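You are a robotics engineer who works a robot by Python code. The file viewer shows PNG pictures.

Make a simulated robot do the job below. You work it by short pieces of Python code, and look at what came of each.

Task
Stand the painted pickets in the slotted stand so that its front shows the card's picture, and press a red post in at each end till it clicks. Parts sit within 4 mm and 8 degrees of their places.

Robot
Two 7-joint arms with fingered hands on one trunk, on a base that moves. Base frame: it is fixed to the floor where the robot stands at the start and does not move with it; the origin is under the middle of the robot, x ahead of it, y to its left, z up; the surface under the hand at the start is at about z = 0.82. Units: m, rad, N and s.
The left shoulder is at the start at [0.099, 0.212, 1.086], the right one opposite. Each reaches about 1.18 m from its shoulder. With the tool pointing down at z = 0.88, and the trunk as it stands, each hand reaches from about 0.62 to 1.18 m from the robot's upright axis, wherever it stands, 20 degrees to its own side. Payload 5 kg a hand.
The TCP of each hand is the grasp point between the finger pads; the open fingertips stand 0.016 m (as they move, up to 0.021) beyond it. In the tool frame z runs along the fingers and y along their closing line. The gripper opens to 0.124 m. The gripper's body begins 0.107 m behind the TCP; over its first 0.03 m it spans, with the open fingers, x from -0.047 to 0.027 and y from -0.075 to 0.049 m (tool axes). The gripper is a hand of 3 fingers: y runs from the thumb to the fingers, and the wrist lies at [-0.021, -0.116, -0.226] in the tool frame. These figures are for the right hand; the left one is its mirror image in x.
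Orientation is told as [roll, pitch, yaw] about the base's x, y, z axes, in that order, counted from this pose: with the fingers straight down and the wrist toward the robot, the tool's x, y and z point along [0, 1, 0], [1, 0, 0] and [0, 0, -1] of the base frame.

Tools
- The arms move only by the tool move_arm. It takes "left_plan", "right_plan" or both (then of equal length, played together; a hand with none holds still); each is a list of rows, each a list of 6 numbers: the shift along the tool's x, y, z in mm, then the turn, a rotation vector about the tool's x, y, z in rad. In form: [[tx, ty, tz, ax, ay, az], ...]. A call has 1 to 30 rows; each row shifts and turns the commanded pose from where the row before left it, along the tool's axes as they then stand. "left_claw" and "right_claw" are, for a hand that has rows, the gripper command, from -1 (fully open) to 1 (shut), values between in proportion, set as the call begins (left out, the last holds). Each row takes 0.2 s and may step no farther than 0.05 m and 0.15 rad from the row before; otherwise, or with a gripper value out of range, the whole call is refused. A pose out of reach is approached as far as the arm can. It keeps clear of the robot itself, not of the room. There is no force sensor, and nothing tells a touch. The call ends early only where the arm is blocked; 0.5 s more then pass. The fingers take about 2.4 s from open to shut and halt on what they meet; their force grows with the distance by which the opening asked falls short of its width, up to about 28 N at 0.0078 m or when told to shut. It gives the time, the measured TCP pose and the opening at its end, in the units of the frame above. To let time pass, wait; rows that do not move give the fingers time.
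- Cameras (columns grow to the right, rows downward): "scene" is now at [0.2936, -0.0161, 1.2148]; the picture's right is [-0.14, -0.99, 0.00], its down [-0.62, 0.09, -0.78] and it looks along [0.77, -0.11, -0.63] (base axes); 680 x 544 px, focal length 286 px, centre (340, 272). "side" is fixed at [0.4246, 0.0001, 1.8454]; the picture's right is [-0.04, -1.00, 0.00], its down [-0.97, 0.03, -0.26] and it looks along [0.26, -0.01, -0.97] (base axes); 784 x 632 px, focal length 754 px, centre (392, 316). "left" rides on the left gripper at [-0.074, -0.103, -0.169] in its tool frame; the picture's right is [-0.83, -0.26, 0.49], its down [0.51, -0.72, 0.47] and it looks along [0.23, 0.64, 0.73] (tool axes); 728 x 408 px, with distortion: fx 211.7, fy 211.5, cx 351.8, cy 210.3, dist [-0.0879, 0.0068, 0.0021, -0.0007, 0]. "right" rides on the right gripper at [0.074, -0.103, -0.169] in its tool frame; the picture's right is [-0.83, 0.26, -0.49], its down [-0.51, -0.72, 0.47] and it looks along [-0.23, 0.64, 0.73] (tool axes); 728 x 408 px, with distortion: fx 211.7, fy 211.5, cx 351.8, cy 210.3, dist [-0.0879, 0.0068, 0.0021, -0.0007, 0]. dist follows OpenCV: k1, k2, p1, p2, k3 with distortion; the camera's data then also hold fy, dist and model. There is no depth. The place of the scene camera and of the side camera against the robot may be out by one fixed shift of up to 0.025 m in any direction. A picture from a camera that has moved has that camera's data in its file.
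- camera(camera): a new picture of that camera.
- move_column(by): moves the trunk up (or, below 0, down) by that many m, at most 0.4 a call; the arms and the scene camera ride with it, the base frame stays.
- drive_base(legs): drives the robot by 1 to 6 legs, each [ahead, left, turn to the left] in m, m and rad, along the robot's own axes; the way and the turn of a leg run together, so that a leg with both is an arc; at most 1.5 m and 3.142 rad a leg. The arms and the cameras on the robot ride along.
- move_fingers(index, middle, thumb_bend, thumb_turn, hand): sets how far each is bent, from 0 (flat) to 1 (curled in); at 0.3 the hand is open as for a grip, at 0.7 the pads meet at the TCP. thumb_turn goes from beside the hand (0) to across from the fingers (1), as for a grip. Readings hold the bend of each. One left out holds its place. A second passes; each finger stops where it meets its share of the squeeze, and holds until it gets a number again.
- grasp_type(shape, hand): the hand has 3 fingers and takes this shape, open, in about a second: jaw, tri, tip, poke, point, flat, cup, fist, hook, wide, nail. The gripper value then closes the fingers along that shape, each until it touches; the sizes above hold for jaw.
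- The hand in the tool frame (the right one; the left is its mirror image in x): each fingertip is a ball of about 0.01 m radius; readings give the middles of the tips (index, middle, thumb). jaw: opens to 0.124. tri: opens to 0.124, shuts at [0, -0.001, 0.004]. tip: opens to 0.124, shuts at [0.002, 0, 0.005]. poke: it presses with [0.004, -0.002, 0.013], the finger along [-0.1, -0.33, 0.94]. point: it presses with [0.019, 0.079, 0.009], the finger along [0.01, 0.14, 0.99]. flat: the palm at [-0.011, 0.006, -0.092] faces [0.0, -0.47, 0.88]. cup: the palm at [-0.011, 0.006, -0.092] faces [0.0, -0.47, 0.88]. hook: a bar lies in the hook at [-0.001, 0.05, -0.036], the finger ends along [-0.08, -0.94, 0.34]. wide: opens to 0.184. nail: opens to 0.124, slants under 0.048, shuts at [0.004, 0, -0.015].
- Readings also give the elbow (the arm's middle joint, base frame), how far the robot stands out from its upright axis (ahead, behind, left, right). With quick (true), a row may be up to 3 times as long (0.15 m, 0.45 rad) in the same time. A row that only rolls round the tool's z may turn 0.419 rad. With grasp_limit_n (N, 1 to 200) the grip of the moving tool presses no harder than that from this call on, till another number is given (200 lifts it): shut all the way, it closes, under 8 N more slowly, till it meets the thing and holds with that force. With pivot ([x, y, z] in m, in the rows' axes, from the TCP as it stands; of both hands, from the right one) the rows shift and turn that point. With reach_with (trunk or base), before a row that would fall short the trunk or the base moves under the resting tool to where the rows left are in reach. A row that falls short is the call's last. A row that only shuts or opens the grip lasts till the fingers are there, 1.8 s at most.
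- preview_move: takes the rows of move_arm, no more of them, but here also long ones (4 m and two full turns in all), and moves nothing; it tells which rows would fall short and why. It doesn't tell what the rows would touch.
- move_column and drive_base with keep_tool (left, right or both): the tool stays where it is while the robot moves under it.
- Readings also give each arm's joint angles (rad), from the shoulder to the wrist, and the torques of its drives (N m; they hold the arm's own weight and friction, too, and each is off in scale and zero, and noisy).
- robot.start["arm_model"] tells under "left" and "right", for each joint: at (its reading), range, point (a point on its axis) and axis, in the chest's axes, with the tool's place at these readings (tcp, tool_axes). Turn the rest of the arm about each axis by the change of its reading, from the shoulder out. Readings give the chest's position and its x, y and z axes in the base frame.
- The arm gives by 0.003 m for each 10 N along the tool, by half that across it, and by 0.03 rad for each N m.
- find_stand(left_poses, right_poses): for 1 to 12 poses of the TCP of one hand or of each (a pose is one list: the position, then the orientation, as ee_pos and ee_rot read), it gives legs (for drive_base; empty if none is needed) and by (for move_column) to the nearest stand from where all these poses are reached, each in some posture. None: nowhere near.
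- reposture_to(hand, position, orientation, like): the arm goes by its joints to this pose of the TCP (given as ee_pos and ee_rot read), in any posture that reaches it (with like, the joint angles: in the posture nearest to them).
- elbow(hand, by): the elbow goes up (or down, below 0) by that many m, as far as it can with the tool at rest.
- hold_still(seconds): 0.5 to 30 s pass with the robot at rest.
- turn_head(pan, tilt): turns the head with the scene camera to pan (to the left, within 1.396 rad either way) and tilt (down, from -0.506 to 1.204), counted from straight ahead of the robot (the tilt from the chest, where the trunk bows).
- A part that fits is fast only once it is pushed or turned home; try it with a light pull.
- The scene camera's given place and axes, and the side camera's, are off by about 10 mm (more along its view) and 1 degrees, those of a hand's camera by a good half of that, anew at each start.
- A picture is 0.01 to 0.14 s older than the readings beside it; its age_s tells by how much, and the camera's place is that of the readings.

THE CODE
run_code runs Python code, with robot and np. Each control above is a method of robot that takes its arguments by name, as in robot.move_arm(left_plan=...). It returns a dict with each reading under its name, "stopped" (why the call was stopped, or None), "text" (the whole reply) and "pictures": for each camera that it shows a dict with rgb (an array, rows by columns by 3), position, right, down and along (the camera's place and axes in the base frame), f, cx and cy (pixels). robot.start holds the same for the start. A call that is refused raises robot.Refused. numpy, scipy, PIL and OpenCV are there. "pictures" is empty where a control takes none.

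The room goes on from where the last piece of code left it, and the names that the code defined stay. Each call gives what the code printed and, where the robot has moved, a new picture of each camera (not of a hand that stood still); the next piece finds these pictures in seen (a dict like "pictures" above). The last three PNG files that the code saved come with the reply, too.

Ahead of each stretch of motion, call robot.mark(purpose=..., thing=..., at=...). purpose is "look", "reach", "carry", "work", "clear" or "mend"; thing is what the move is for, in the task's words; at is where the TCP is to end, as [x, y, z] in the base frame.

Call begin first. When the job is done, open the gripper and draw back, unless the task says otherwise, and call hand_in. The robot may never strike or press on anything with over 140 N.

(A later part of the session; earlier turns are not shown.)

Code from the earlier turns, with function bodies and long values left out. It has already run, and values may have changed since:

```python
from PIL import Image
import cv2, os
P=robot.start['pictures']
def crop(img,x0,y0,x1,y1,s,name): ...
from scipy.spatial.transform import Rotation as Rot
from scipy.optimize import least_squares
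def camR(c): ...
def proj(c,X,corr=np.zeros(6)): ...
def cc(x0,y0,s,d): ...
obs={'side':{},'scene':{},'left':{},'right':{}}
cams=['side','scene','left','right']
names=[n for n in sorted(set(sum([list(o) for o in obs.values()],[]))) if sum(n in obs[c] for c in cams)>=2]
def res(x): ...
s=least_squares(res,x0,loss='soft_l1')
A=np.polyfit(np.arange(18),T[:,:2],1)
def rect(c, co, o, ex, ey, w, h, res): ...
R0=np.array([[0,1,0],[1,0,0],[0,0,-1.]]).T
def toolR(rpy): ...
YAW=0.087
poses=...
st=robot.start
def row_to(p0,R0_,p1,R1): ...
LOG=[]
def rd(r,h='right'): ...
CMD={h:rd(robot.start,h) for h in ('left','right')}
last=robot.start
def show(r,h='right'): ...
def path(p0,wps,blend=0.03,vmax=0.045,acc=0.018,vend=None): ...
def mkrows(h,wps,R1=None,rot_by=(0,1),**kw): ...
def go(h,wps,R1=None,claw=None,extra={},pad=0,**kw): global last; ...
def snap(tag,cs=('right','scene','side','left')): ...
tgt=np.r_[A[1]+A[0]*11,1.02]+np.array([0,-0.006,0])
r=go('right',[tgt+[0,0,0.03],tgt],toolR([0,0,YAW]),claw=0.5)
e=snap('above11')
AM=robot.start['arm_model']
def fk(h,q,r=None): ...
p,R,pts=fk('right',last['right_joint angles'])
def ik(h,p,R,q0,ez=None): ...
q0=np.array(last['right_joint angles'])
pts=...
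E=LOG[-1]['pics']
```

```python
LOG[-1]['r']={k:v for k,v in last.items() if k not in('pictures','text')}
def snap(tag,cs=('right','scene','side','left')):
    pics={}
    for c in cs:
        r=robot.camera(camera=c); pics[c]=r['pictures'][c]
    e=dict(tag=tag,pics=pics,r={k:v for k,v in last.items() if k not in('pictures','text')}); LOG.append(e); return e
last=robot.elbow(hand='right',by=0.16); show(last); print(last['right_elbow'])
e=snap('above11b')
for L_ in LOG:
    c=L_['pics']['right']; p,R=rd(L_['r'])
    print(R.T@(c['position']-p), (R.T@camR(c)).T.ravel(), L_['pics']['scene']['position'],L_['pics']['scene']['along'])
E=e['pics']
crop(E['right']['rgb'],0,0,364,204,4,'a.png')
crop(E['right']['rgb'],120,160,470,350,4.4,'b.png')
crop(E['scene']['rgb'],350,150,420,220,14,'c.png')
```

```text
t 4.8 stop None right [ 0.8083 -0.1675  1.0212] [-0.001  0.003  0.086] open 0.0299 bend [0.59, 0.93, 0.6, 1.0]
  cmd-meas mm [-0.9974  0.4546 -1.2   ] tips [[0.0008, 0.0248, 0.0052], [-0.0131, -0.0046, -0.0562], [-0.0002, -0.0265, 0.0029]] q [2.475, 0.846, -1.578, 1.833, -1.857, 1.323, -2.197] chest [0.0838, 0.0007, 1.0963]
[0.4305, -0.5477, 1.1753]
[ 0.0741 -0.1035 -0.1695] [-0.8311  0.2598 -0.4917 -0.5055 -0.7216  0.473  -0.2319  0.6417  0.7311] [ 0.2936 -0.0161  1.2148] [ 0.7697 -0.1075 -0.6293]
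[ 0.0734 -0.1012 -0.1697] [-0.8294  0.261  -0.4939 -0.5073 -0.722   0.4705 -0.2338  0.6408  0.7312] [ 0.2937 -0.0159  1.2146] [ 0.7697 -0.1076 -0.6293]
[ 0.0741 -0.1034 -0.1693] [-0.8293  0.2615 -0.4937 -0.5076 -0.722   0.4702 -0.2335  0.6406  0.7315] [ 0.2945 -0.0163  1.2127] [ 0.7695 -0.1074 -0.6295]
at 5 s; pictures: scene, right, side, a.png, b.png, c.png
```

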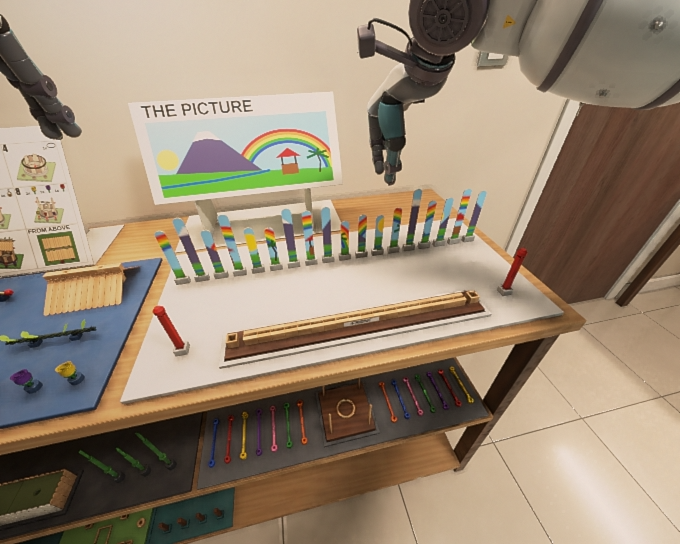

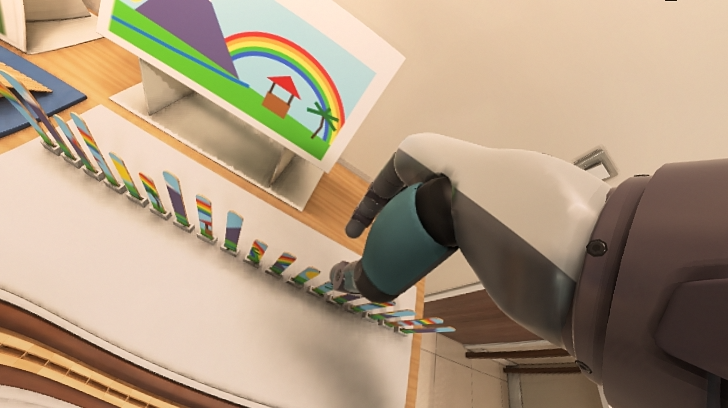

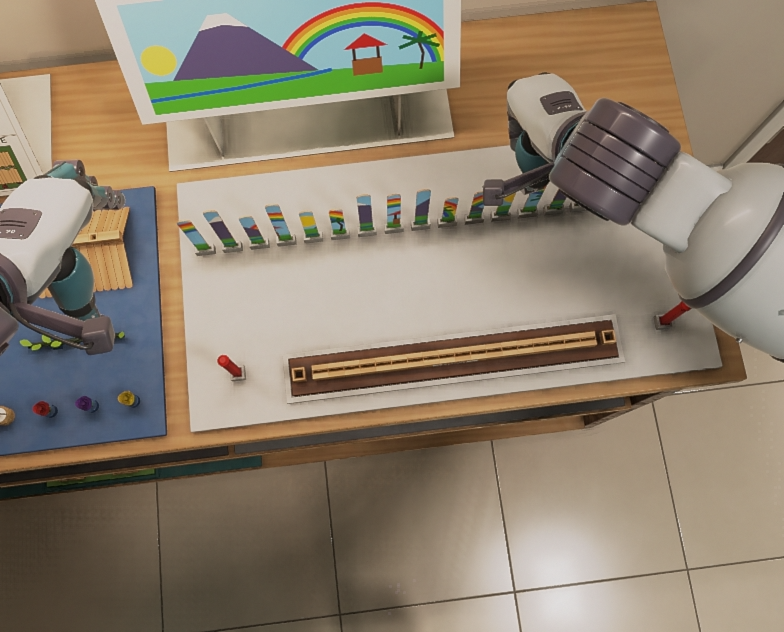

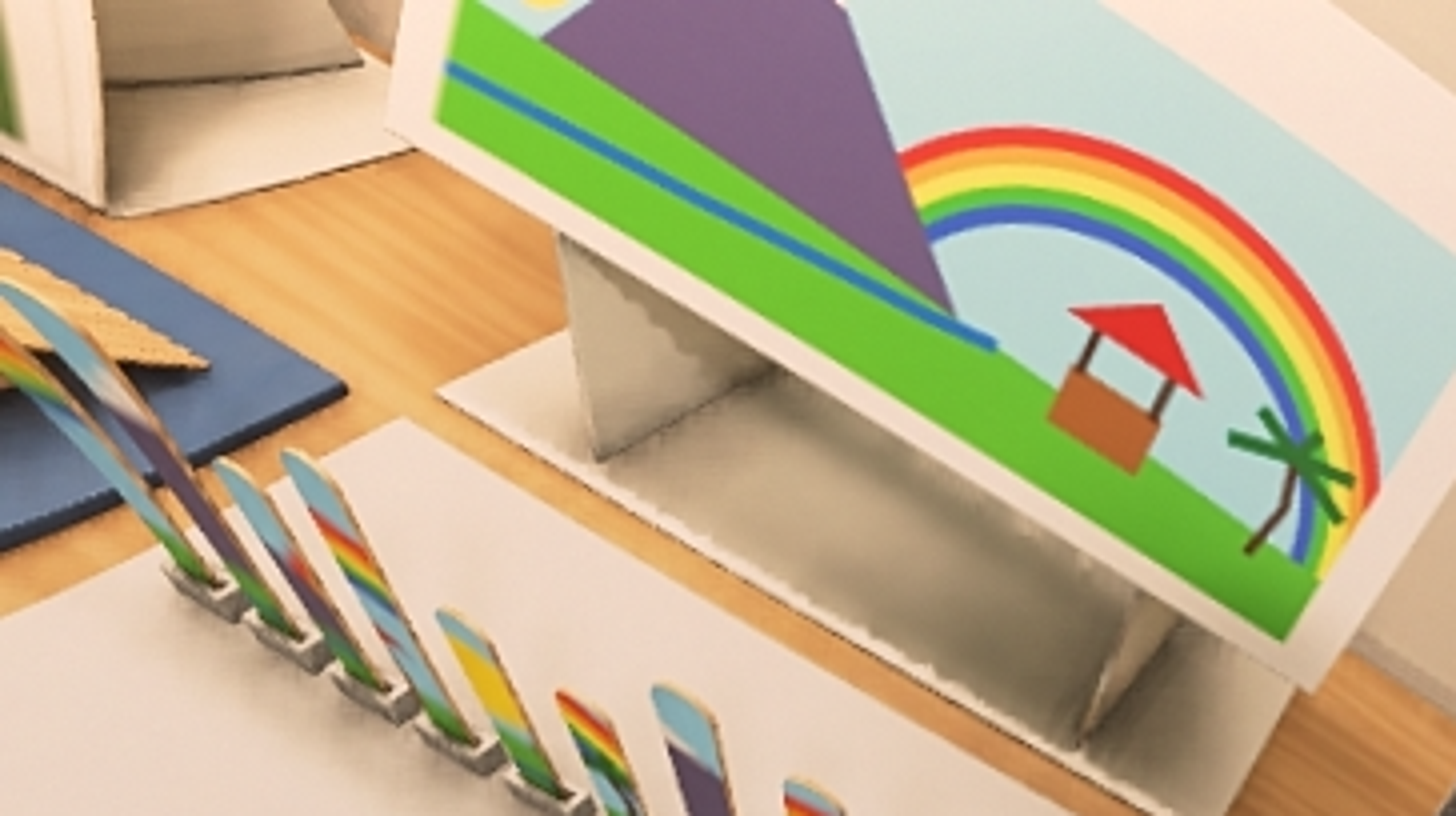

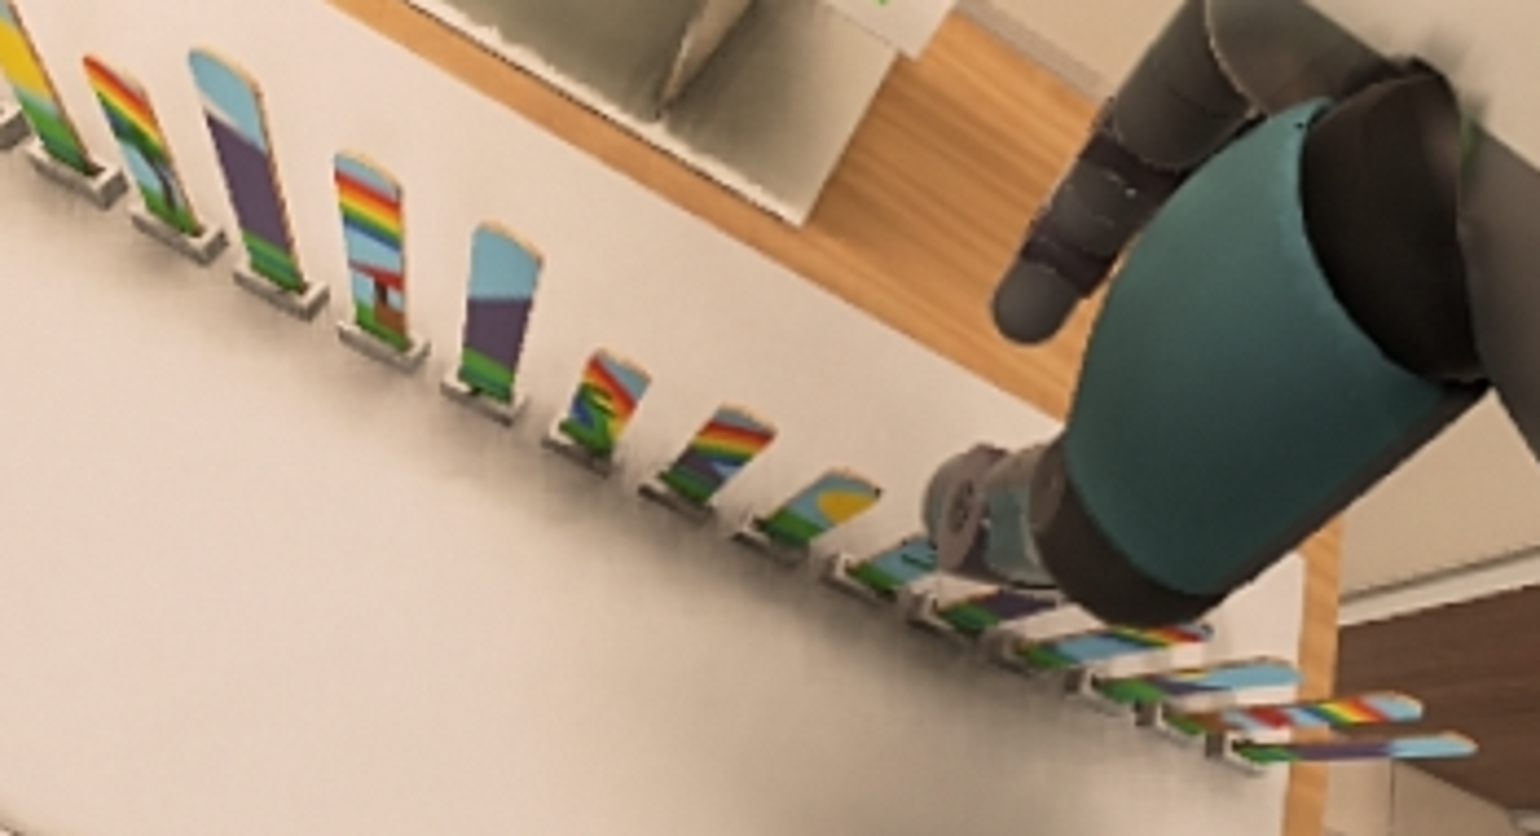

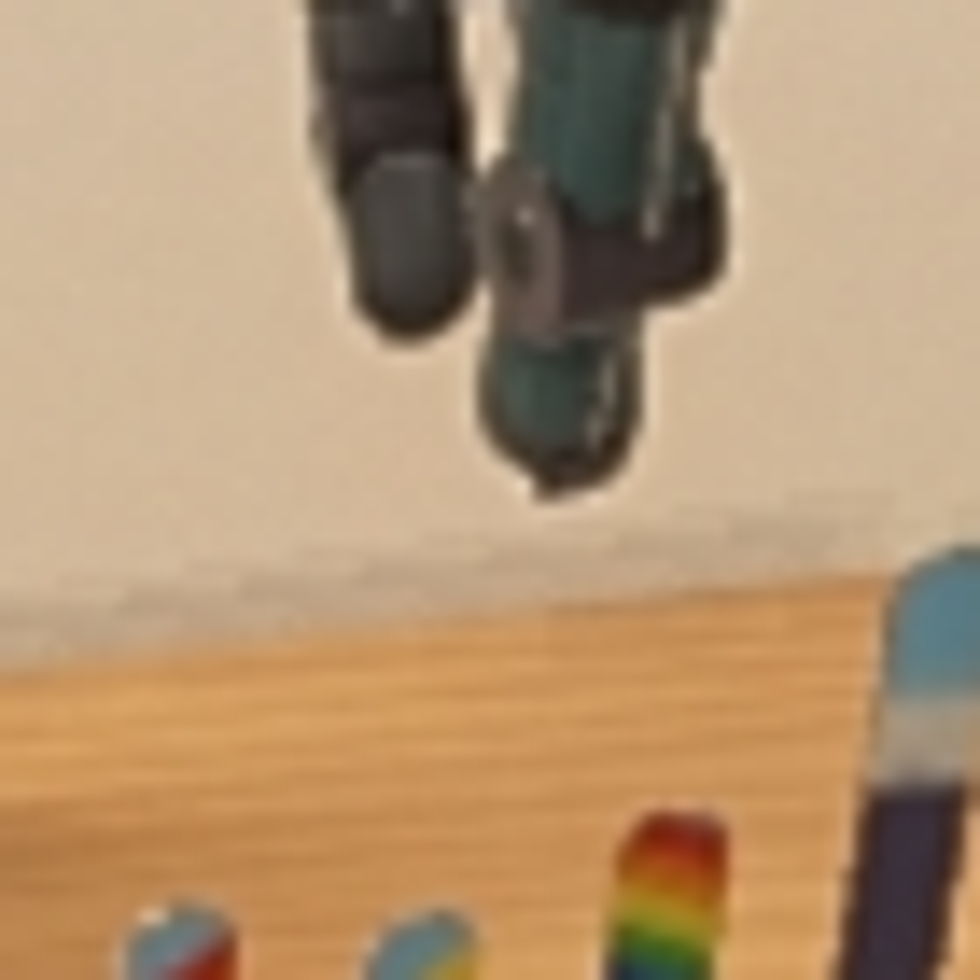

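```python
# views: (camera name, camera dict, observations); known points carry their own 3D
V=[(c,P[c],obs[c],{}) for c in cams]
E=LOG[2]['pics']; p2,R2=rd(LOG[2]['r']); tips=np.array(LOG[2]['r']['right_fingertips'])
o=cc(0,0,4,dict(cBL=(437,121),cBR=(1284,642),roof=(1160,304),mFL=(404,418),kFL=(436,393)))
o.update(cc(120,160,4.4,dict(kFR=(801,226),t6=(222,52),t7=(365,156),t8=(508,229),t9=(625,356),t10=(750,411),t11=(855,474),t17=(1474,745),t16=(1420,706),t15=(1298,671))))
V.append(('right',E['right'],o,{'i':(p2+R2@tips[0],(353.6,229.8))}))
V.append(('scene',E['scene'],{},{'i':(p2+R2@tips[0],(350+412/14,150+283/14)),'th':(p2+R2@tips[2],(350+560/14,150+402/14))}))
def BA(V,names,x0):
    def res(x):
        r=[];X=x[24:].reshape(-1,3)
        for c,cd,o,kn in V:
            co=x[6*cams.index(c):][:6]; idx=[j for j,n in enumerate(names) if n in o]
            if idx: r.append(((proj(cd,X[idx],co)-np.array([o[names[j]] for j in idx]))/0.4).ravel())
            for k,(Xk,u) in kn.items(): r.append((proj(cd,Xk,co)[0]-u)/0.4)
        for i in range(4):
            sp,sr=(0.015,0.012) if i<2 else (0.004,0.007)
            r.append(x[6*i:6*i+3]/sp); r.append(x[6*i+3:6*i+6]/sr)
        return np.concatenate(r)
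    return least_squares(res,x0,loss='soft_l1')
s=BA(V,names,s.x)
corr={c:s.x[6*i:6*i+6] for i,c in enumerate(cams)};print(corr)
PT=dict(zip(names,s.x[24:].reshape(-1,3)))
for n in names: print(n,PT[n])
for c,cd,o,kn in V[4:]:
    print(c,[(n,np.round(proj(cd,PT[n],corr[c])[0]-u,1).tolist()) for n,u in o.items()],[(k,np.round(proj(cd,X,corr[c])[0]-u,1).tolist()) for k,(X,u) in kn.items()])
cov=np.linalg.inv(s.jac.T@s.jac); sd=np.sqrt(np.diag(cov))[24:].reshape(-1,3); print(sd[names.index('t11')],sd[names.index('sL')])
```

```text
{'side': array([ 0.0016,  0.0099,  0.0106, -0.009 , -0.0016,  0.0028]), 'scene': array([-0.0002, -0.0007, -0.0002, -0.0013, -0.0108,  0.0072]), 'left': array([ 0.0015, -0.0013,  0.0151,  0.0036,  0.0021, -0.0035]), 'right': array([ 0.0034,  0.0061,  0.0058, -0.0015,  0.0127, -0.0045])}
bFL [0.6202 0.132  0.8378]
bFR [ 0.657  -0.3063  0.8398]
bNL [0.5691 0.1277 0.839 ]
bNR [ 0.6063 -0.31    0.8402]
cBL [0.9275 0.2884 0.9491]
cBR [ 0.9602 -0.0877  0.9526]
cTL [0.9897 0.294  1.0854]
cTR [ 1.0219 -0.0806  1.0877]
kFL [0.9104 0.3066 0.8189]
kFR [ 0.9476 -0.1115  0.8231]
mFL [0.8875 0.2945 0.8241]
mFR [ 0.9432 -0.4186  0.8323]
pL [0.604  0.2011 0.922 ]
pR [ 0.6525 -0.3757  0.9246]
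rFL [0.6056 0.0993 0.8572]
rFR [ 0.6373 -0.2766  0.8595]
rNL [0.5891 0.0984 0.8541]
rNR [ 0.6202 -0.2777  0.8596]
roof [0.9838 0.0129 1.0253]
sL [0.596  0.1167 0.8565]
sR [ 0.6305 -0.2942  0.8593]
t0 [0.7768 0.2463 0.952 ]
t1 [0.7802 0.2096 0.9733]
t10 [ 0.8084 -0.1287  0.9373]
t11 [ 0.813  -0.1665  0.9303]
t12 [ 0.8153 -0.2047  0.943 ]
t13 [ 0.8178 -0.2416  0.9797]
t14 [ 0.8211 -0.2792  0.95  ]
t15 [ 0.8235 -0.3167  0.9537]
t16 [ 0.8269 -0.3542  0.9687]
t17 [ 0.8297 -0.3924  0.9594]
t2 [0.7822 0.1714 0.9448]
t3 [0.786  0.1346 0.9714]
t4 [0.7902 0.0964 0.9374]
t5 [0.7934 0.0589 0.9321]
t6 [0.7967 0.0212 0.9678]
t7 [ 0.7997 -0.0162  0.9588]
t8 [ 0.8026 -0.0537  0.9628]
t9 [ 0.8062 -0.092   0.927 ]
right [('cBL', [-0.3, 0.1]), ('cBR', [-0.2, -0.3]), ('roof', [0.1, -0.3]), ('mFL', [-0.0, -0.4]), ('kFL', [0.2, -0.4]), ('kFR', [0.2, -0.1]), ('t6', [-0.6, -0.0]), ('t7', [0.2, 0.3]), ('t8', [0.0, 0.3]), ('t9', [-0.0, 0.6]), ('t10', [0.2, 0.3]), ('t11', [1.5, 0.4]), ('t17', [-1.0, -0.1]), ('t16', [-0.8, -0.7]), ('t15', [0.0, -0.7])] [('i', [0.0, -0.1])]
scene [] [('i', [0.6, 0.2]), ('th', [-0.1, 0.1])]
[0.0013 0.0007 0.0013] [0.0015 0.0012 0.0024]
at 5 s; pictures: none, as the robot has not moved
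```

```python
import time
from scipy.ndimage import map_coordinates, gaussian_filter1d
M=dict(x0=0.613,y0=-0.089,yaw=0.086,zm=0.826,mul=-0.357,mur=0.358,mwf=0.306,
       cu=-0.1625,cw=0.345,cz=0.951,ct=0.43,cW=0.376,cH=0.149,cyaw=0.0,
       ru=0.0,rw=0.192,rp=0.0376,pw=0.009,zr=0.858,rl=0.1885,rhw=0.0085,zb=0.839,bl=0.22,bw=0.0255,sl=0.206,sh=0.009,zs=0.858)
def TF(m): 
    c,s_=np.cos(m['yaw']),np.sin(m['yaw']); return np.array([m['x0'],m['y0'],0]),np.array([[s_,-c,0],[c,s_,0],[0,0,1]]).T
def W(m,q): o,B=TF(m); return np.asarray(q)@B.T+o
def Wi(m,X): o,B=TF(m); return (np.asarray(X)-o)@B
for n in ['cBL','cBR','cTL','cTR','mFL','mFR','t0','t17','bFL','bNL','bFR','bNR','rFL','rFR','rNR','sL','sR','pL','pR']: print(n,Wi(M,PT[n]))
TOP=np.array([PT[f't{i}'][2] for i in range(18)])
def segs(m):
    S={}
    S['mF']=([m['mul']+.01,m['mwf'],m['zm']],[m['mur']-.01,m['mwf'],m['zm']])
    S['mL']=([m['mul'],-0.03,m['zm']],[m['mul'],m['mwf']-.01,m['zm']])
    S['mR']=([m['mur'],-0.03,m['zm']],[m['mur'],m['mwf']-.01,m['zm']])
    o=np.array([m['cu'],m['cw'],m['cz']]); ex=np.array([np.cos(m['cyaw']),np.sin(m['cyaw']),0]); ey=np.array([-np.sin(m['cyaw'])*np.sin(m['ct']),np.cos(m['cyaw'])*np.sin(m['ct']),np.cos(m['ct'])])
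    C=lambda a,b:o+ex*a*m['cW']/2+ey*b*m['cH']
    S['cB']=(C(-.97,0),C(.97,0));S['cT']=(C(-.97,1),C(.97,1));S['cL']=(C(-1,.03),C(-1,.97));S['cR']=(C(1,.03),C(1,.97))
    S['c1']=(C(m['a1'],.35),C(m['a2'],.68));S['c2']=(C(m['a3'],.68),C(m['a4'],.3));S['c3']=(C(-.97,m['a5']),C(-.1,m['a6']))
    for i in range(18):
        u=m['ru']+(i-8.5)*m['rp']
        for k,sg in (('l',-1),('r',1)): S[f'p{i}{k}']=([u+sg*m['pw'],m['rw'],m['zm']+0.022],[u+sg*m['pw'],m['rw'],TOP[i]-0.012])
    S['rF']=([-m['rl']+.003,m['rhw'],m['zr']],[m['rl']-.003,m['rhw'],m['zr']])
    S['rN']=([-m['rl']+.003,-m['rhw'],m['zr']],[m['rl']-.003,-m['rhw'],m['zr']])
    S['bF']=([-m['bl']+.003,m['bw'],m['zb']],[m['bl']-.003,m['bw'],m['zb']])
    for k,sg in (('L',-1),('R',1)):
        S['b'+k]=([sg*m['bl'],-m['bw']+.003,m['zb']],[sg*m['bl'],-0.012,m['zb']])
        S['r'+k]=([sg*m['rl'],-m['rhw']+.002,m['zr']],[sg*m['rl'],m['rhw']-.002,m['zr']])
    return {k:(W(m,a),W(m,b)) for k,(a,b) in S.items()}
M.update(a1=-0.775,a2=-0.575,a3=-0.23,a4=0.105,a5=0.315,a6=0.27)
def overlay(cd,co,S,box=None,s=3,name=None):
    im=cd['rgb']; x0,y0,x1,y1=box or (0,0,im.shape[1],im.shape[0])
    o=cv2.resize(im[y0:y1,x0:x1],None,fx=s,fy=s,interpolation=cv2.INTER_CUBIC).copy()
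    for k,(a,b) in S.items():
        X=np.linspace(a,b,30); ok=((X-cd['position'])@cd['along']>0.05)&(((X-cd['position'])@cd['along'])/np.linalg.norm(X-cd['position'],axis=1)>0.33)
        p=(proj(cd,X[ok],co)-[x0,y0])*s-0.5
        if len(p)>1: cv2.polylines(o,[np.round(p*16).astype(np.int32)],False,(255,0,255),1,cv2.LINE_AA,4)
    if name: Image.fromarray(o).save(name)
    return o
```

```text
cBL [-0.349   0.3458  0.9491]
cBR [0.0286 0.346  0.9526]
cTL [-0.3492  0.4082  1.0854]
cTR [0.0267 0.4081 1.0877]
mFL [-0.3585  0.3064  0.8241]
mFR [0.3567 0.3006 0.8323]
t0 [-0.32   0.192  0.952]
t17 [0.3209 0.1898 0.9594]
bFL [-0.2195  0.0262  0.8378]
bNL [-0.2197 -0.0251  0.839 ]
bFR [0.2202 0.0252 0.8398]
bNR [ 0.2196 -0.0257  0.8402]
rFL [-0.1882  0.0088  0.8572]
rFR [0.189  0.0081 0.8595]
rNR [ 0.1886 -0.009   0.8596]
sL [-0.2064  0.0007  0.8565]
sR [ 0.2059 -0.0002  0.8593]
pL [-0.2898  0.016   0.922 ]
pR [0.2891 0.0147 0.9246]
at 5 s; pictures: none, as the robot has not moved
```

```python
def find_edges(cd,co,a,b,rng=2.0,step=2.5,thr=14,chan=None):
    im=cd.setdefault('_f',cd['rgb'].astype(np.float32)); H,Wd=im.shape[:2]
    X=np.linspace(a,b,60); d=X-cd['position']; ok=(d@cd['along'])/np.linalg.norm(d,axis=1)>0.4
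    if ok.sum()<3: return []
    p=proj(cd,X,co); L=np.r_[0,np.cumsum(np.linalg.norm(np.diff(p,axis=0),axis=1)*(ok[1:]&ok[:-1]))]
    n=int(min(40,max(2,L[-1]/step))); ts=np.interp((np.arange(n)+.5)/n*L[-1],L,np.linspace(0,1,60))
    X=a+ts[:,None]*(b-a); p=proj(cd,X,co); t=proj(cd,X+1e-4*(b-a)/np.linalg.norm(b-a),co)-p; t/=np.linalg.norm(t,axis=1)[:,None]
    nn=np.c_[-t[:,1],t[:,0]]; ks=np.arange(-rng-1.5,rng+1.51,0.125); out=[]
    for j in range(n):
        if not(5<p[j,0]<Wd-5 and 5<p[j,1]<H-5): continue
        q=p[j]-0.5+ks[:,None,None]*nn[j]+np.array([-1,-.5,0,.5,1])[None,:,None]*t[j]
        pr=np.stack([map_coordinates(im[...,c],[q[...,1],q[...,0]],order=1).mean(1) for c in range(3)],1)
        g=gaussian_filter1d(pr,4,axis=0,order=1)*8
        g=np.linalg.norm(g,axis=1) if chan is None else g@np.array(chan)
        i=12+np.argmax(g[12:-12])
        if g[i]<thr or i==12 or i==len(ks)-13: continue
        dl=0.5*(g[i-1]-g[i+1])/(g[i-1]-2*g[i]+g[i+1]-1e-9)
        out.append((ts[j],p[j]+nn[j]*(ks[i]+dl*0.125),nn[j],g[i]))
    return out
M.update(cu=-0.160)
EV=[dict(c=c,cd=P[c],kn={}) for c in cams]+[dict(c='right',cd=LOG[2]['pics']['right'],kn=V[4][3]),dict(c='scene',cd=LOG[2]['pics']['scene'],kn=V[5][3])]
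def allow(v,k):
    if 'skip' in v and v['skip'](k): return False
    if k=='rN' and v['c']=='scene': return False
    if k in('rL','rR') and v['c']!='side': return False
    if k in('bL','bR') and v['c']=='side': return False
    return True
EV[4]['skip']=lambda k: k[0]=='p' and int(k[1:-1])>=12 or k[0] in 'rb' or k=='mR'
EV[2]['skip']=lambda k: k[0]=='p' and int(k[1:-1])>=13
EV[3]['skip']=lambda k: k[0]=='p' and int(k[1:-1])<2 or k=='mR'
free=[k for k in M if k not in('sl','sh','zs')]
def edgefit(M,corr,EV,iters=3,rng=2.0,verbose=True):
    M=dict(M);corr={k:v.copy() for k,v in corr.items()}
    for it in range(iters):
        S=segs(M); D=[]
        for v in EV:
            rows=[(k,)+e for k,(a,b) in S.items() if allow(v,k) for e in find_edges(v['cd'],corr[v['c']],a,b,rng if it==0 else 1.25)]
            D.append(([r[0] for r in rows],np.array([r[1] for r in rows]),np.array([r[2] for r in rows]),np.array([r[3] for r in rows])))
        def res(x,split=False):
            m=dict(M);m.update(zip(free,x[24:]));S=segs(m);r=[]
            for v,(ks,ts,us,ns) in zip(EV,D):
                co=x[6*cams.index(v['c']):][:6]
                a=np.array([S[k][0] for k in ks]);b=np.array([S[k][1] for k in ks])
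                r.append(((proj(v['cd'],a+ts[:,None]*(b-a),co)-us)*ns).sum(1)/0.4)
            if split: return r
            for v in EV:
                co=x[6*cams.index(v['c']):][:6]
                for k,(Xk,u) in v['kn'].items(): r.append((proj(v['cd'],Xk,co)[0]-u)/0.3)
            for i in range(4):
                sp,sr=(0.015,0.012) if i<2 else (0.006,0.008)
                r.append(x[6*i:6*i+3]/sp); r.append(x[6*i+3:6*i+6]/sr)
            r.append((x[24:]-np.array([M[k] for k in free]))/0.05)
            return np.concatenate(r)
        s=least_squares(res,np.r_[np.concatenate([corr[c] for c in cams]),[M[k] for k in free]],loss='cauchy',f_scale=1.0,x_scale=0.001,max_nfev=25)
        M.update(zip(free,s.x[24:])); corr={c:s.x[6*i:6*i+6] for i,c in enumerate(cams)}
    if verbose:
        print([(v['c'],len(r),round(float(np.median(np.abs(r)))*0.4,2)) for v,r in zip(EV,res(s.x,True))])
        print({k:round(float(v),4) for k,v in M.items()});print(corr)
        print([(k,np.round(proj(v['cd'],Xk,corr[v['c']])[0]-u,2).tolist()) for v in EV for k,(Xk,u) in v['kn'].items()])
    return M,corr
t0=time.time();M1,corr1=edgefit(M,corr,EV,rng=2.5);print(time.time()-t0)
overlay(EV[4]['cd'],corr1['right'],segs(M1),(0,0,470,408),3,'a.png');overlay(EV[5]['cd'],corr1['scene'],segs(M1),(110,80,580,410),3,'b.png');
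```

```text
[('side', 878, 0.14), ('scene', 890, 0.17), ('left', 685, 0.12), ('right', 736, 0.16), ('right', 544, 0.14), ('scene', 904, 0.17)]
{'x0': 0.6086, 'y0': -0.0869, 'yaw': 0.0773, 'zm': 0.8324, 'mul': -0.3583, 'mur': 0.359, 'mwf': 0.3026, 'cu': -0.1603, 'cw': 0.3448, 'cz': 0.9544, 'ct': 0.4481, 'cW': 0.3759, 'cH': 0.149, 'cyaw': 0.0053, 'ru': -0.0001, 'rw': 0.1928, 'rp': 0.0378, 'pw': 0.009, 'zr': 0.8634, 'rl': 0.1886, 'rhw': 0.0091, 'zb': 0.8444, 'bl': 0.2195, 'bw': 0.026, 'sl': 0.206, 'sh': 0.009, 'zs': 0.858, 'a1': -0.7852, 'a2': -0.5797, 'a3': -0.2224, 'a4': 0.1103, 'a5': 0.315, 'a6': 0.2658}
{'side': array([-0.0009, -0.0025,  0.0064, -0.0236, -0.0006,  0.0099]), 'scene': array([-0.0013, -0.0013, -0.0033, -0.0033, -0.0106,  0.0153]), 'left': array([-0.0018, -0.0064,  0.0113, -0.0035,  0.0069,  0.0071]), 'right': array([ 0.005 ,  0.0018,  0.0011, -0.0176,  0.0056, -0.001 ])}
[('i', [-0.0, 0.08]), ('i', [0.03, 0.05]), ('th', [-0.56, -0.07])]
32.38020348548889
at 5 s; pictures: a.png, b.png
```

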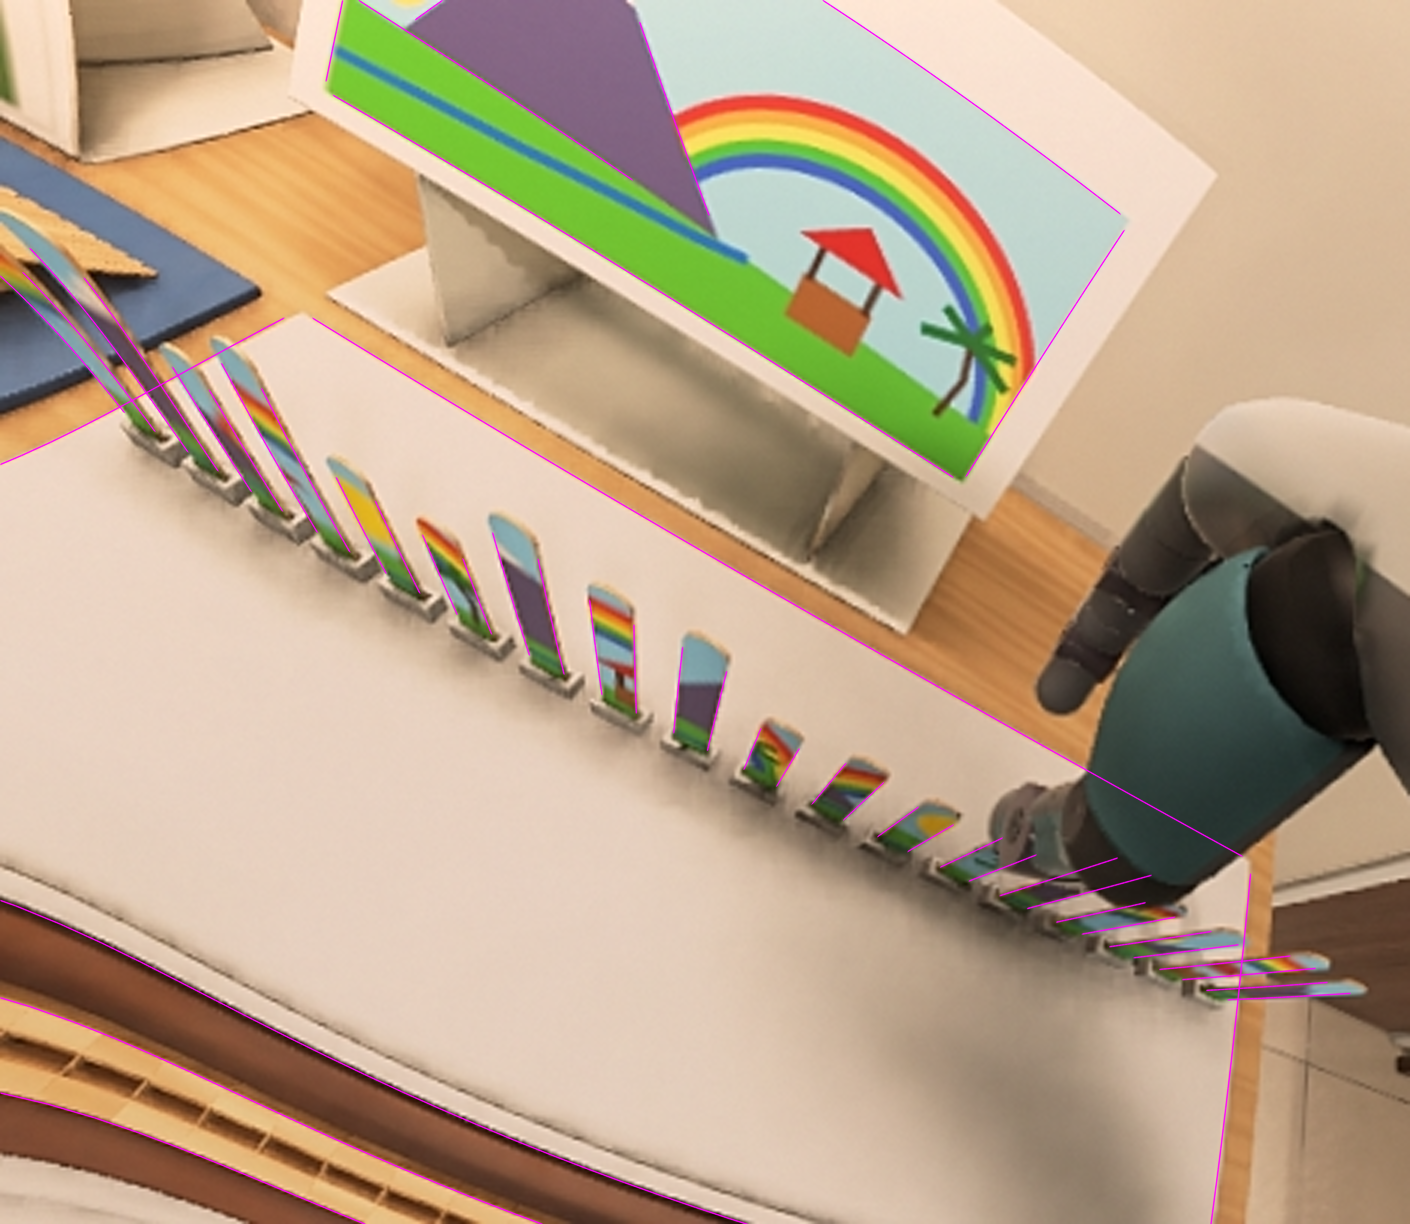

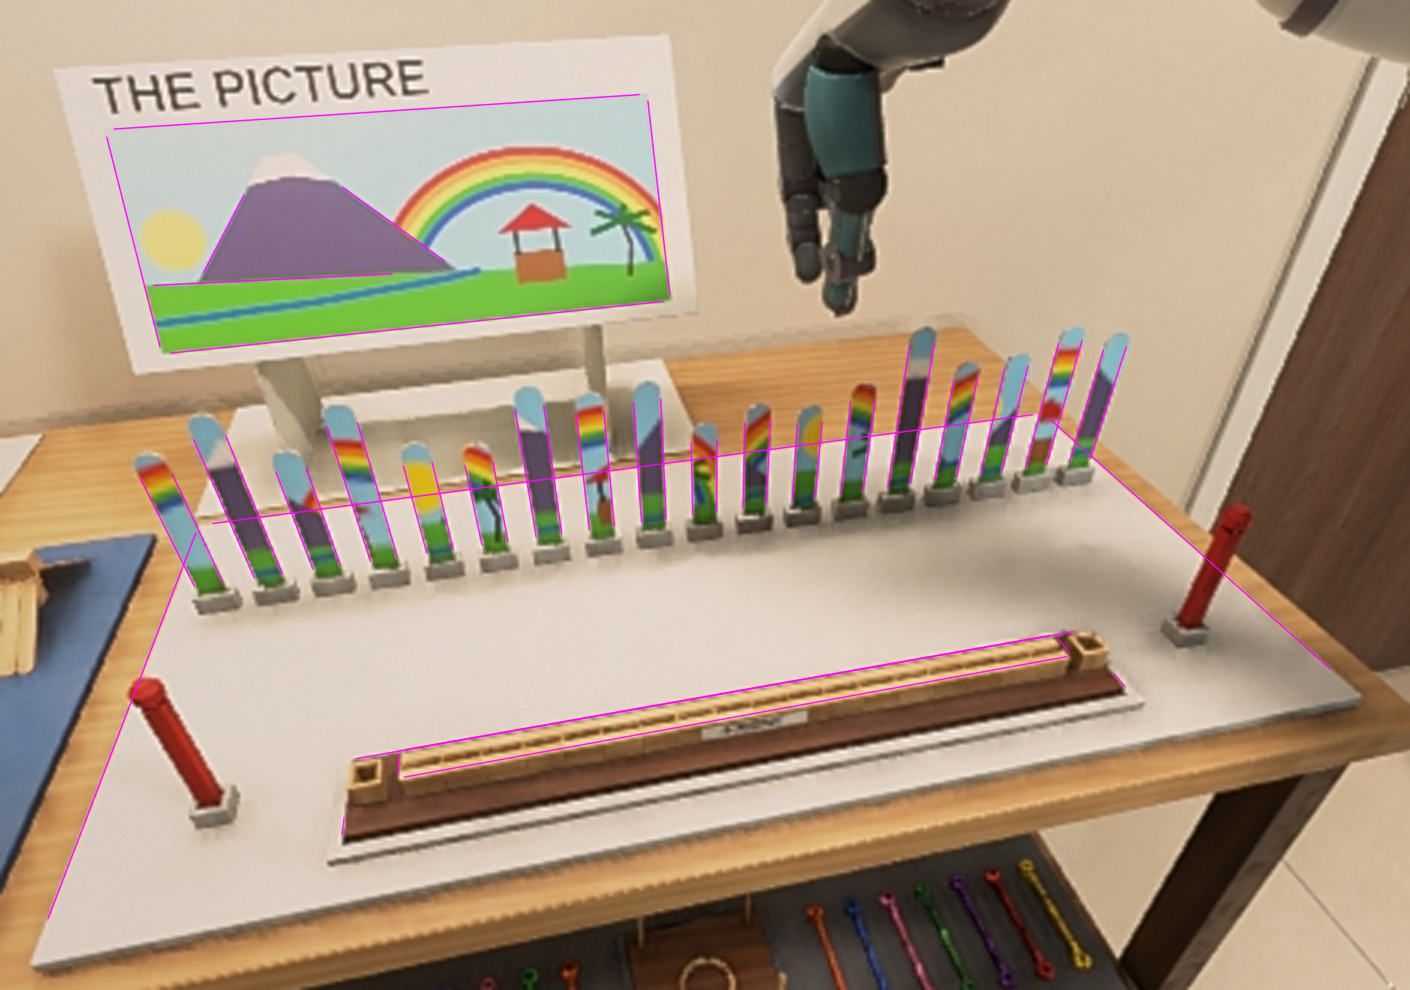

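```python
M,corr=M1,corr1
def ray(cd,co,u):
    R=camR(cd); p=np.array(cd['position'])+R@co[:3]; R=R@Rot.from_rotvec(co[3:6]).as_matrix()
    if 'dist' in cd:
        K=np.array([[cd['f'],0,cd['cx']],[0,cd['fy'],cd['cy']],[0,0,1]])
        xy=cv2.undistortPointsIter(np.array([[u]],float),K,np.array(cd['dist']),None,None,(3,50,1e-9))[0,0]
    else: xy=np.array([u[0]-cd['cx'],u[1]-cd['cy']])/cd['f']
    d=R@np.r_[xy,1]; return p,d/np.linalg.norm(d)
def hit(cd,co,u,axis,val,m=None):
    m=m or M; p,d=ray(cd,co,u); o,B=TF(m); p=(p-o)@B; d=d@B
    return p+d*(val-p[axis])/d[axis]
def tops(): return np.array([hit(P['scene'],corr['scene'],obs['scene'][f't{i}'],1,M['rw']+0.002)[2] for i in range(18)])
TOP=tops();print(TOP, TOP-M['zm'])
def rackpos(i,z): return W(M,[M['ru']+(i-8.5)*M['rp'],M['rw']+0.001,z])
RG=toolR([0,0,0.08]); PINCH=np.array([0.001,-0.0005,0.004])
tgt=rackpos(11,TOP[11]-0.022)-RG@PINCH; print(tgt)
robot.mark(purpose='reach',thing='picket for slot 1',at=tgt.tolist())
r=go('right',[np.r_[tgt[:2],0.98],tgt],RG); print(r['right_elbow'])
e=snap('pre11'); E=e['pics']
overlay(E['right'],corr['right'],segs(M),(250,190,410,320),9,'a.png');crop(E['scene']['rgb'],350,190,420,270,13,'b.png')
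```

```text
[0.9543 0.9756 0.9449 0.9719 0.9396 0.9342 0.9691 0.9594 0.9633 0.9282 0.9382 0.931  0.9426 0.9793 0.9492 0.9508 0.9667 0.9574] [0.1219 0.1432 0.1125 0.1394 0.1072 0.1018 0.1367 0.127  0.1309 0.0958 0.1058 0.0986 0.1102 0.1469 0.1168 0.1184 0.1343 0.1249]
[ 0.8097 -0.167   0.913 ]
t 6.2 stop None right [ 0.8103 -0.1672  0.9136] [-0.003 -0.003  0.078] open 0.0299 bend [0.59, 0.93, 0.6, 1.0]
  cmd-meas mm [-0.5886  0.1712 -0.6164] tips [[0.0008, 0.0248, 0.0052], [-0.0131, -0.0046, -0.0562], [-0.0002, -0.0265, 0.0029]] q [2.339, 0.866, -1.644, 1.883, -2.025, 1.211, -2.103] chest [0.0826, 0.0006, 1.1008]
[0.4337, -0.552, 1.1334]
at 6 s; pictures: scene, right, side, a.png, b.png
```

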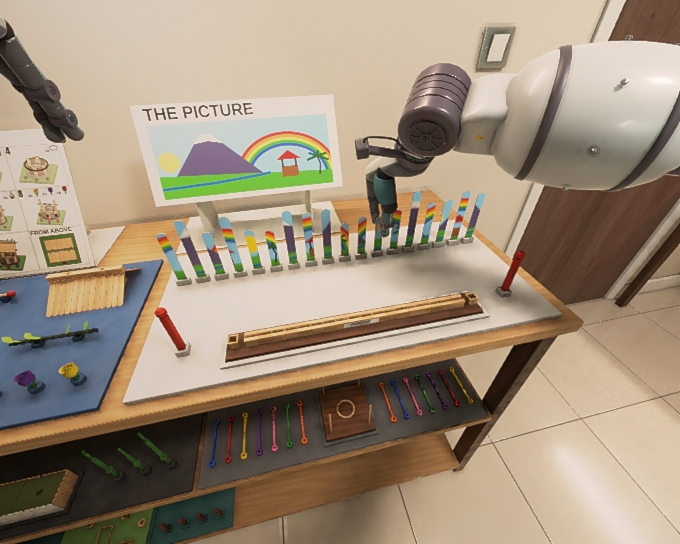

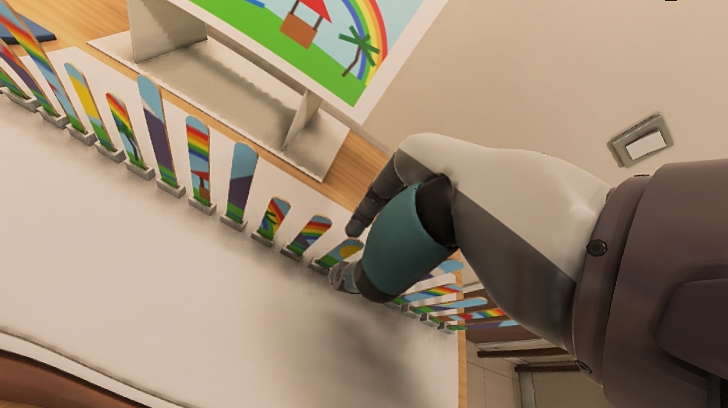

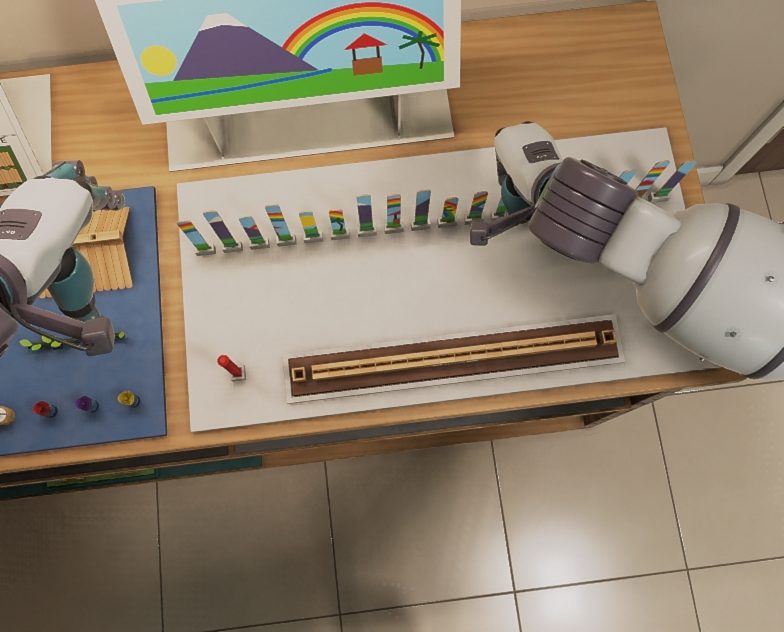

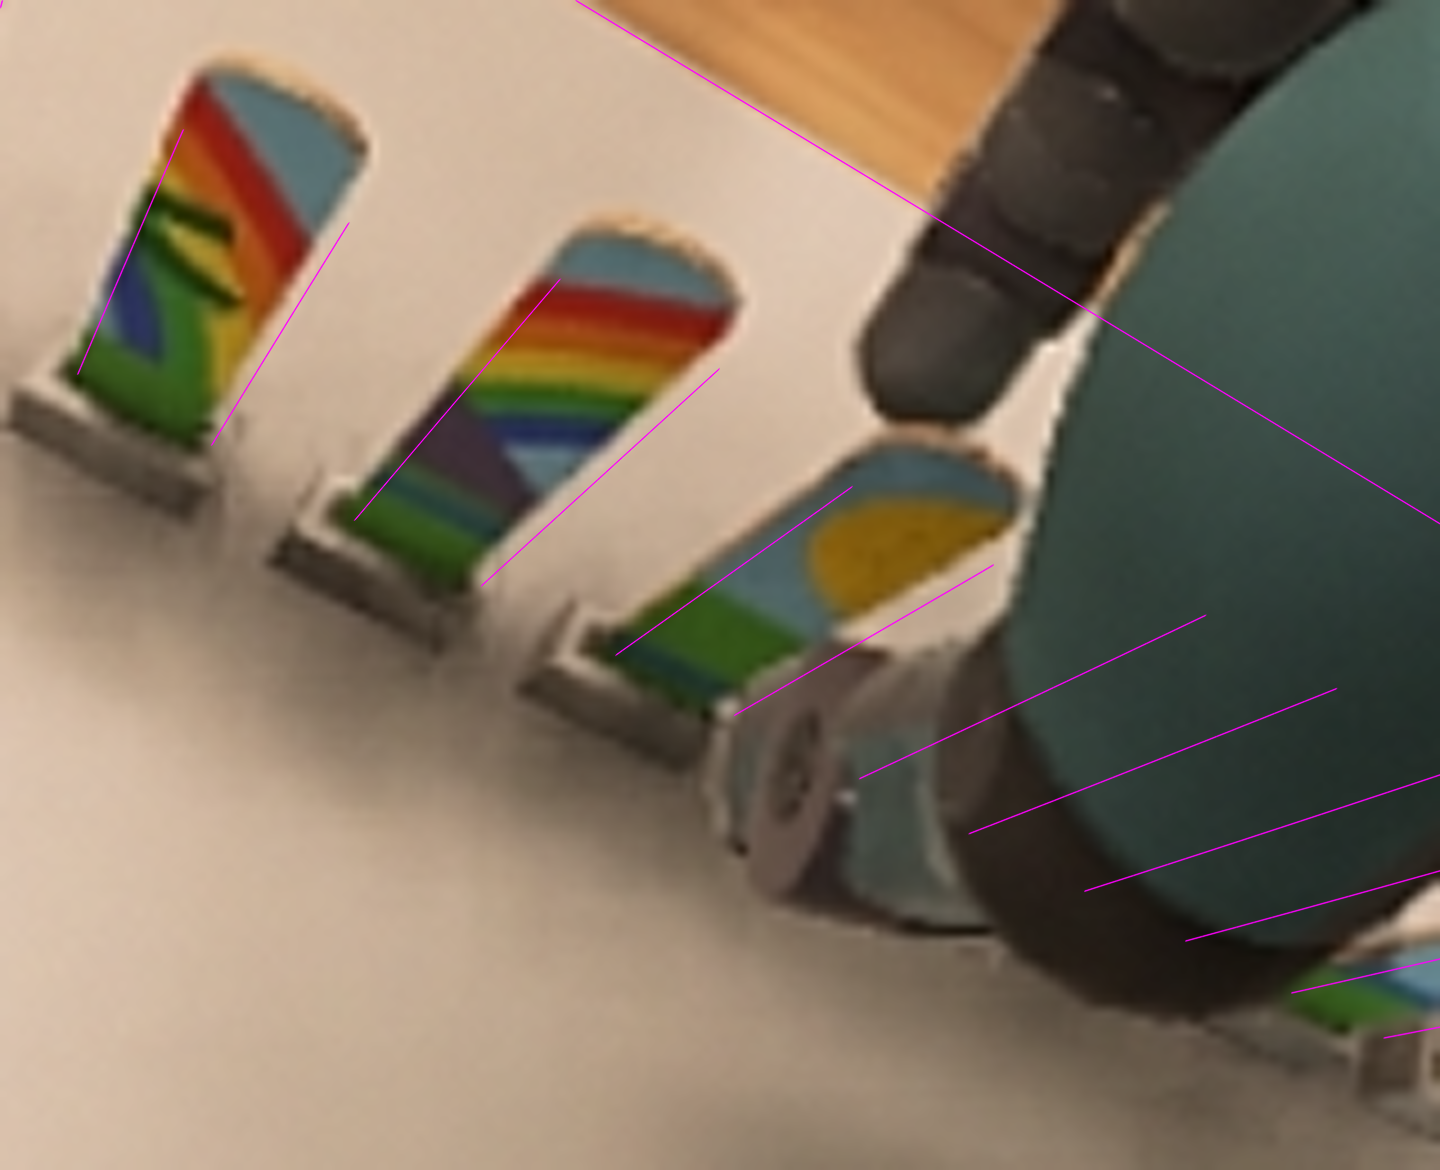

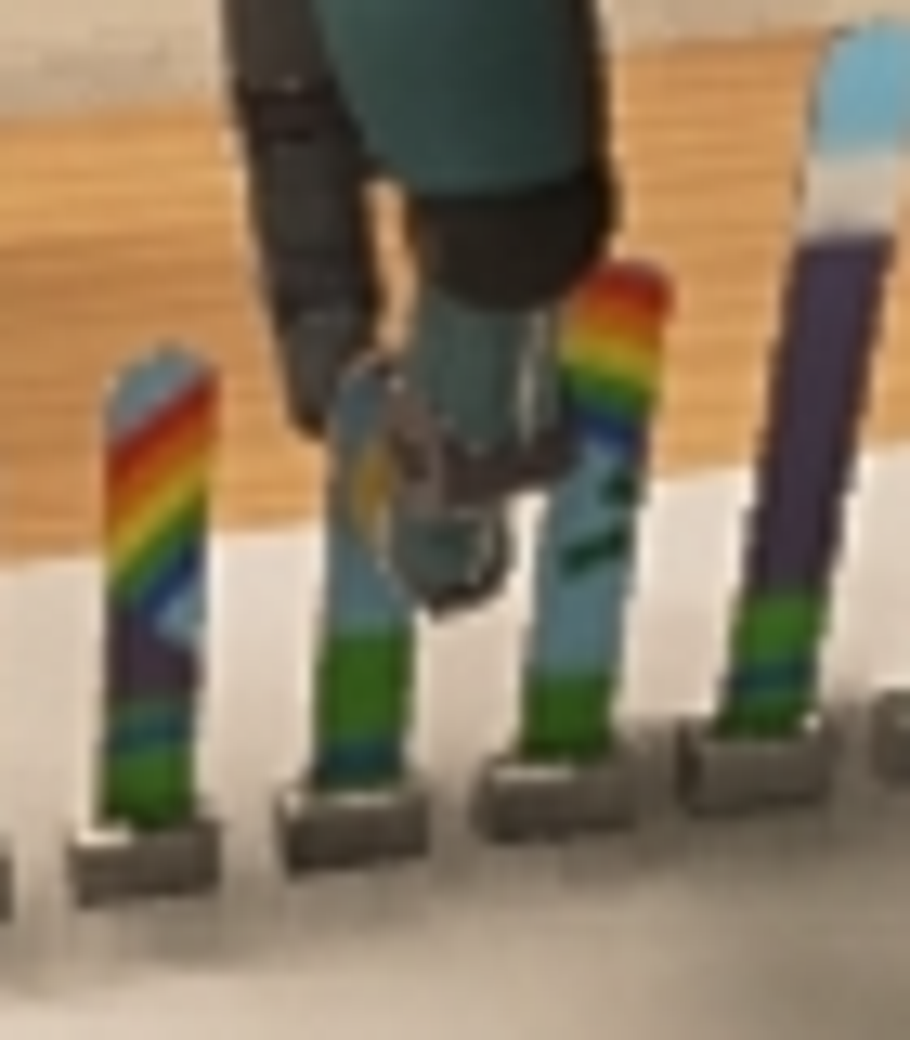

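```python
for L_ in LOG:
    c=L_['pics']['right']; p,R=rd(L_['r'])
    print(R.T@(c['position']-p), (R.T@camR(c)).T.ravel(), L_['pics']['scene']['position'],L_['pics']['scene']['along'])
p3,R3=rd(LOG[3]['r']); tips=np.array(LOG[3]['r']['right_fingertips'])
EV=EV[:6]+[dict(c='right',cd=LOG[3]['pics']['right'],kn={'i':(p3+R3@tips[0],(250+932/9,190+355/9))},skip=lambda k: k[0]=='p' and int(k[1:-1])>=12 or k[0] in 'r' or k=='mR' or k=='p11r'),
   dict(c='scene',cd=LOG[3]['pics']['scene'],kn={'th':(p3+R3@tips[2],(350+446/13,190+546/13))},skip=lambda k:k[:3] in('p11','p12'))]
M2,corr2=edgefit(M,corr,EV,rng=3.5,iters=4)
overlay(LOG[3]['pics']['right'],corr2['right'],segs(M2),(0,0,520,408),3,'a.png');
```

```text
[ 0.0741 -0.1035 -0.1695] [-0.8311  0.2598 -0.4917 -0.5055 -0.7216  0.473  -0.2319  0.6417  0.7311] [ 0.2936 -0.0161  1.2148] [ 0.7697 -0.1075 -0.6293]
[ 0.0734 -0.1012 -0.1697] [-0.8294  0.261  -0.4939 -0.5073 -0.722   0.4705 -0.2338  0.6408  0.7312] [ 0.2937 -0.0159  1.2146] [ 0.7697 -0.1076 -0.6293]
[ 0.0741 -0.1034 -0.1693] [-0.8293  0.2615 -0.4937 -0.5076 -0.722   0.4702 -0.2335  0.6406  0.7315] [ 0.2945 -0.0163  1.2127] [ 0.7695 -0.1074 -0.6295]
[ 0.0746 -0.1024 -0.1685] [-0.8308  0.2609 -0.4917 -0.5058 -0.7227  0.4711 -0.2324  0.6401  0.7323] [ 0.2921 -0.016   1.2176] [ 0.7701 -0.1075 -0.6288]
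[('side', 853, 0.13), ('scene', 871, 0.17), ('left', 673, 0.12), ('right', 694, 0.19), ('right', 553, 0.26), ('scene', 882, 0.16), ('right', 477, 0.3), ('scene', 822, 0.17)]
{'x0': 0.6268, 'y0': -0.091, 'yaw': 0.0759, 'zm': 0.8235, 'mul': -0.3609, 'mur': 0.3616, 'mwf': 0.3049, 'cu': -0.1613, 'cw': 0.3468, 'cz': 0.9467, 'ct': 0.4542, 'cW': 0.3791, 'cH': 0.15, 'cyaw': 0.0068, 'ru': 0.0001, 'rw': 0.1949, 'rp': 0.0382, 'pw': 0.0091, 'zr': 0.8542, 'rl': 0.19, 'rhw': 0.0092, 'zb': 0.8353, 'bl': 0.2209, 'bw': 0.0261, 'sl': 0.206, 'sh': 0.009, 'zs': 0.858, 'a1': -0.7862, 'a2': -0.5798, 'a3': -0.224, 'a4': 0.109, 'a5': 0.3161, 'a6': 0.2652}
{'side': array([ 0.0019, -0.0163,  0.0125, -0.0215, -0.0005,  0.0112]), 'scene': array([-0.0001, -0.0064,  0.0128, -0.0029, -0.0097,  0.0164]), 'left': array([-0.0025, -0.0167,  0.0271, -0.001 ,  0.0078,  0.0075]), 'right': array([ 0.0121, -0.0022,  0.0193, -0.0117,  0.0049,  0.0019])}
[('i', [-6.78, 7.41]), ('i', [0.17, -0.11]), ('th', [-0.05, -0.0]), ('i', [-5.87, 8.54]), ('th', [-0.18, 1.31])]
at 6 s; pictures: a.png
```

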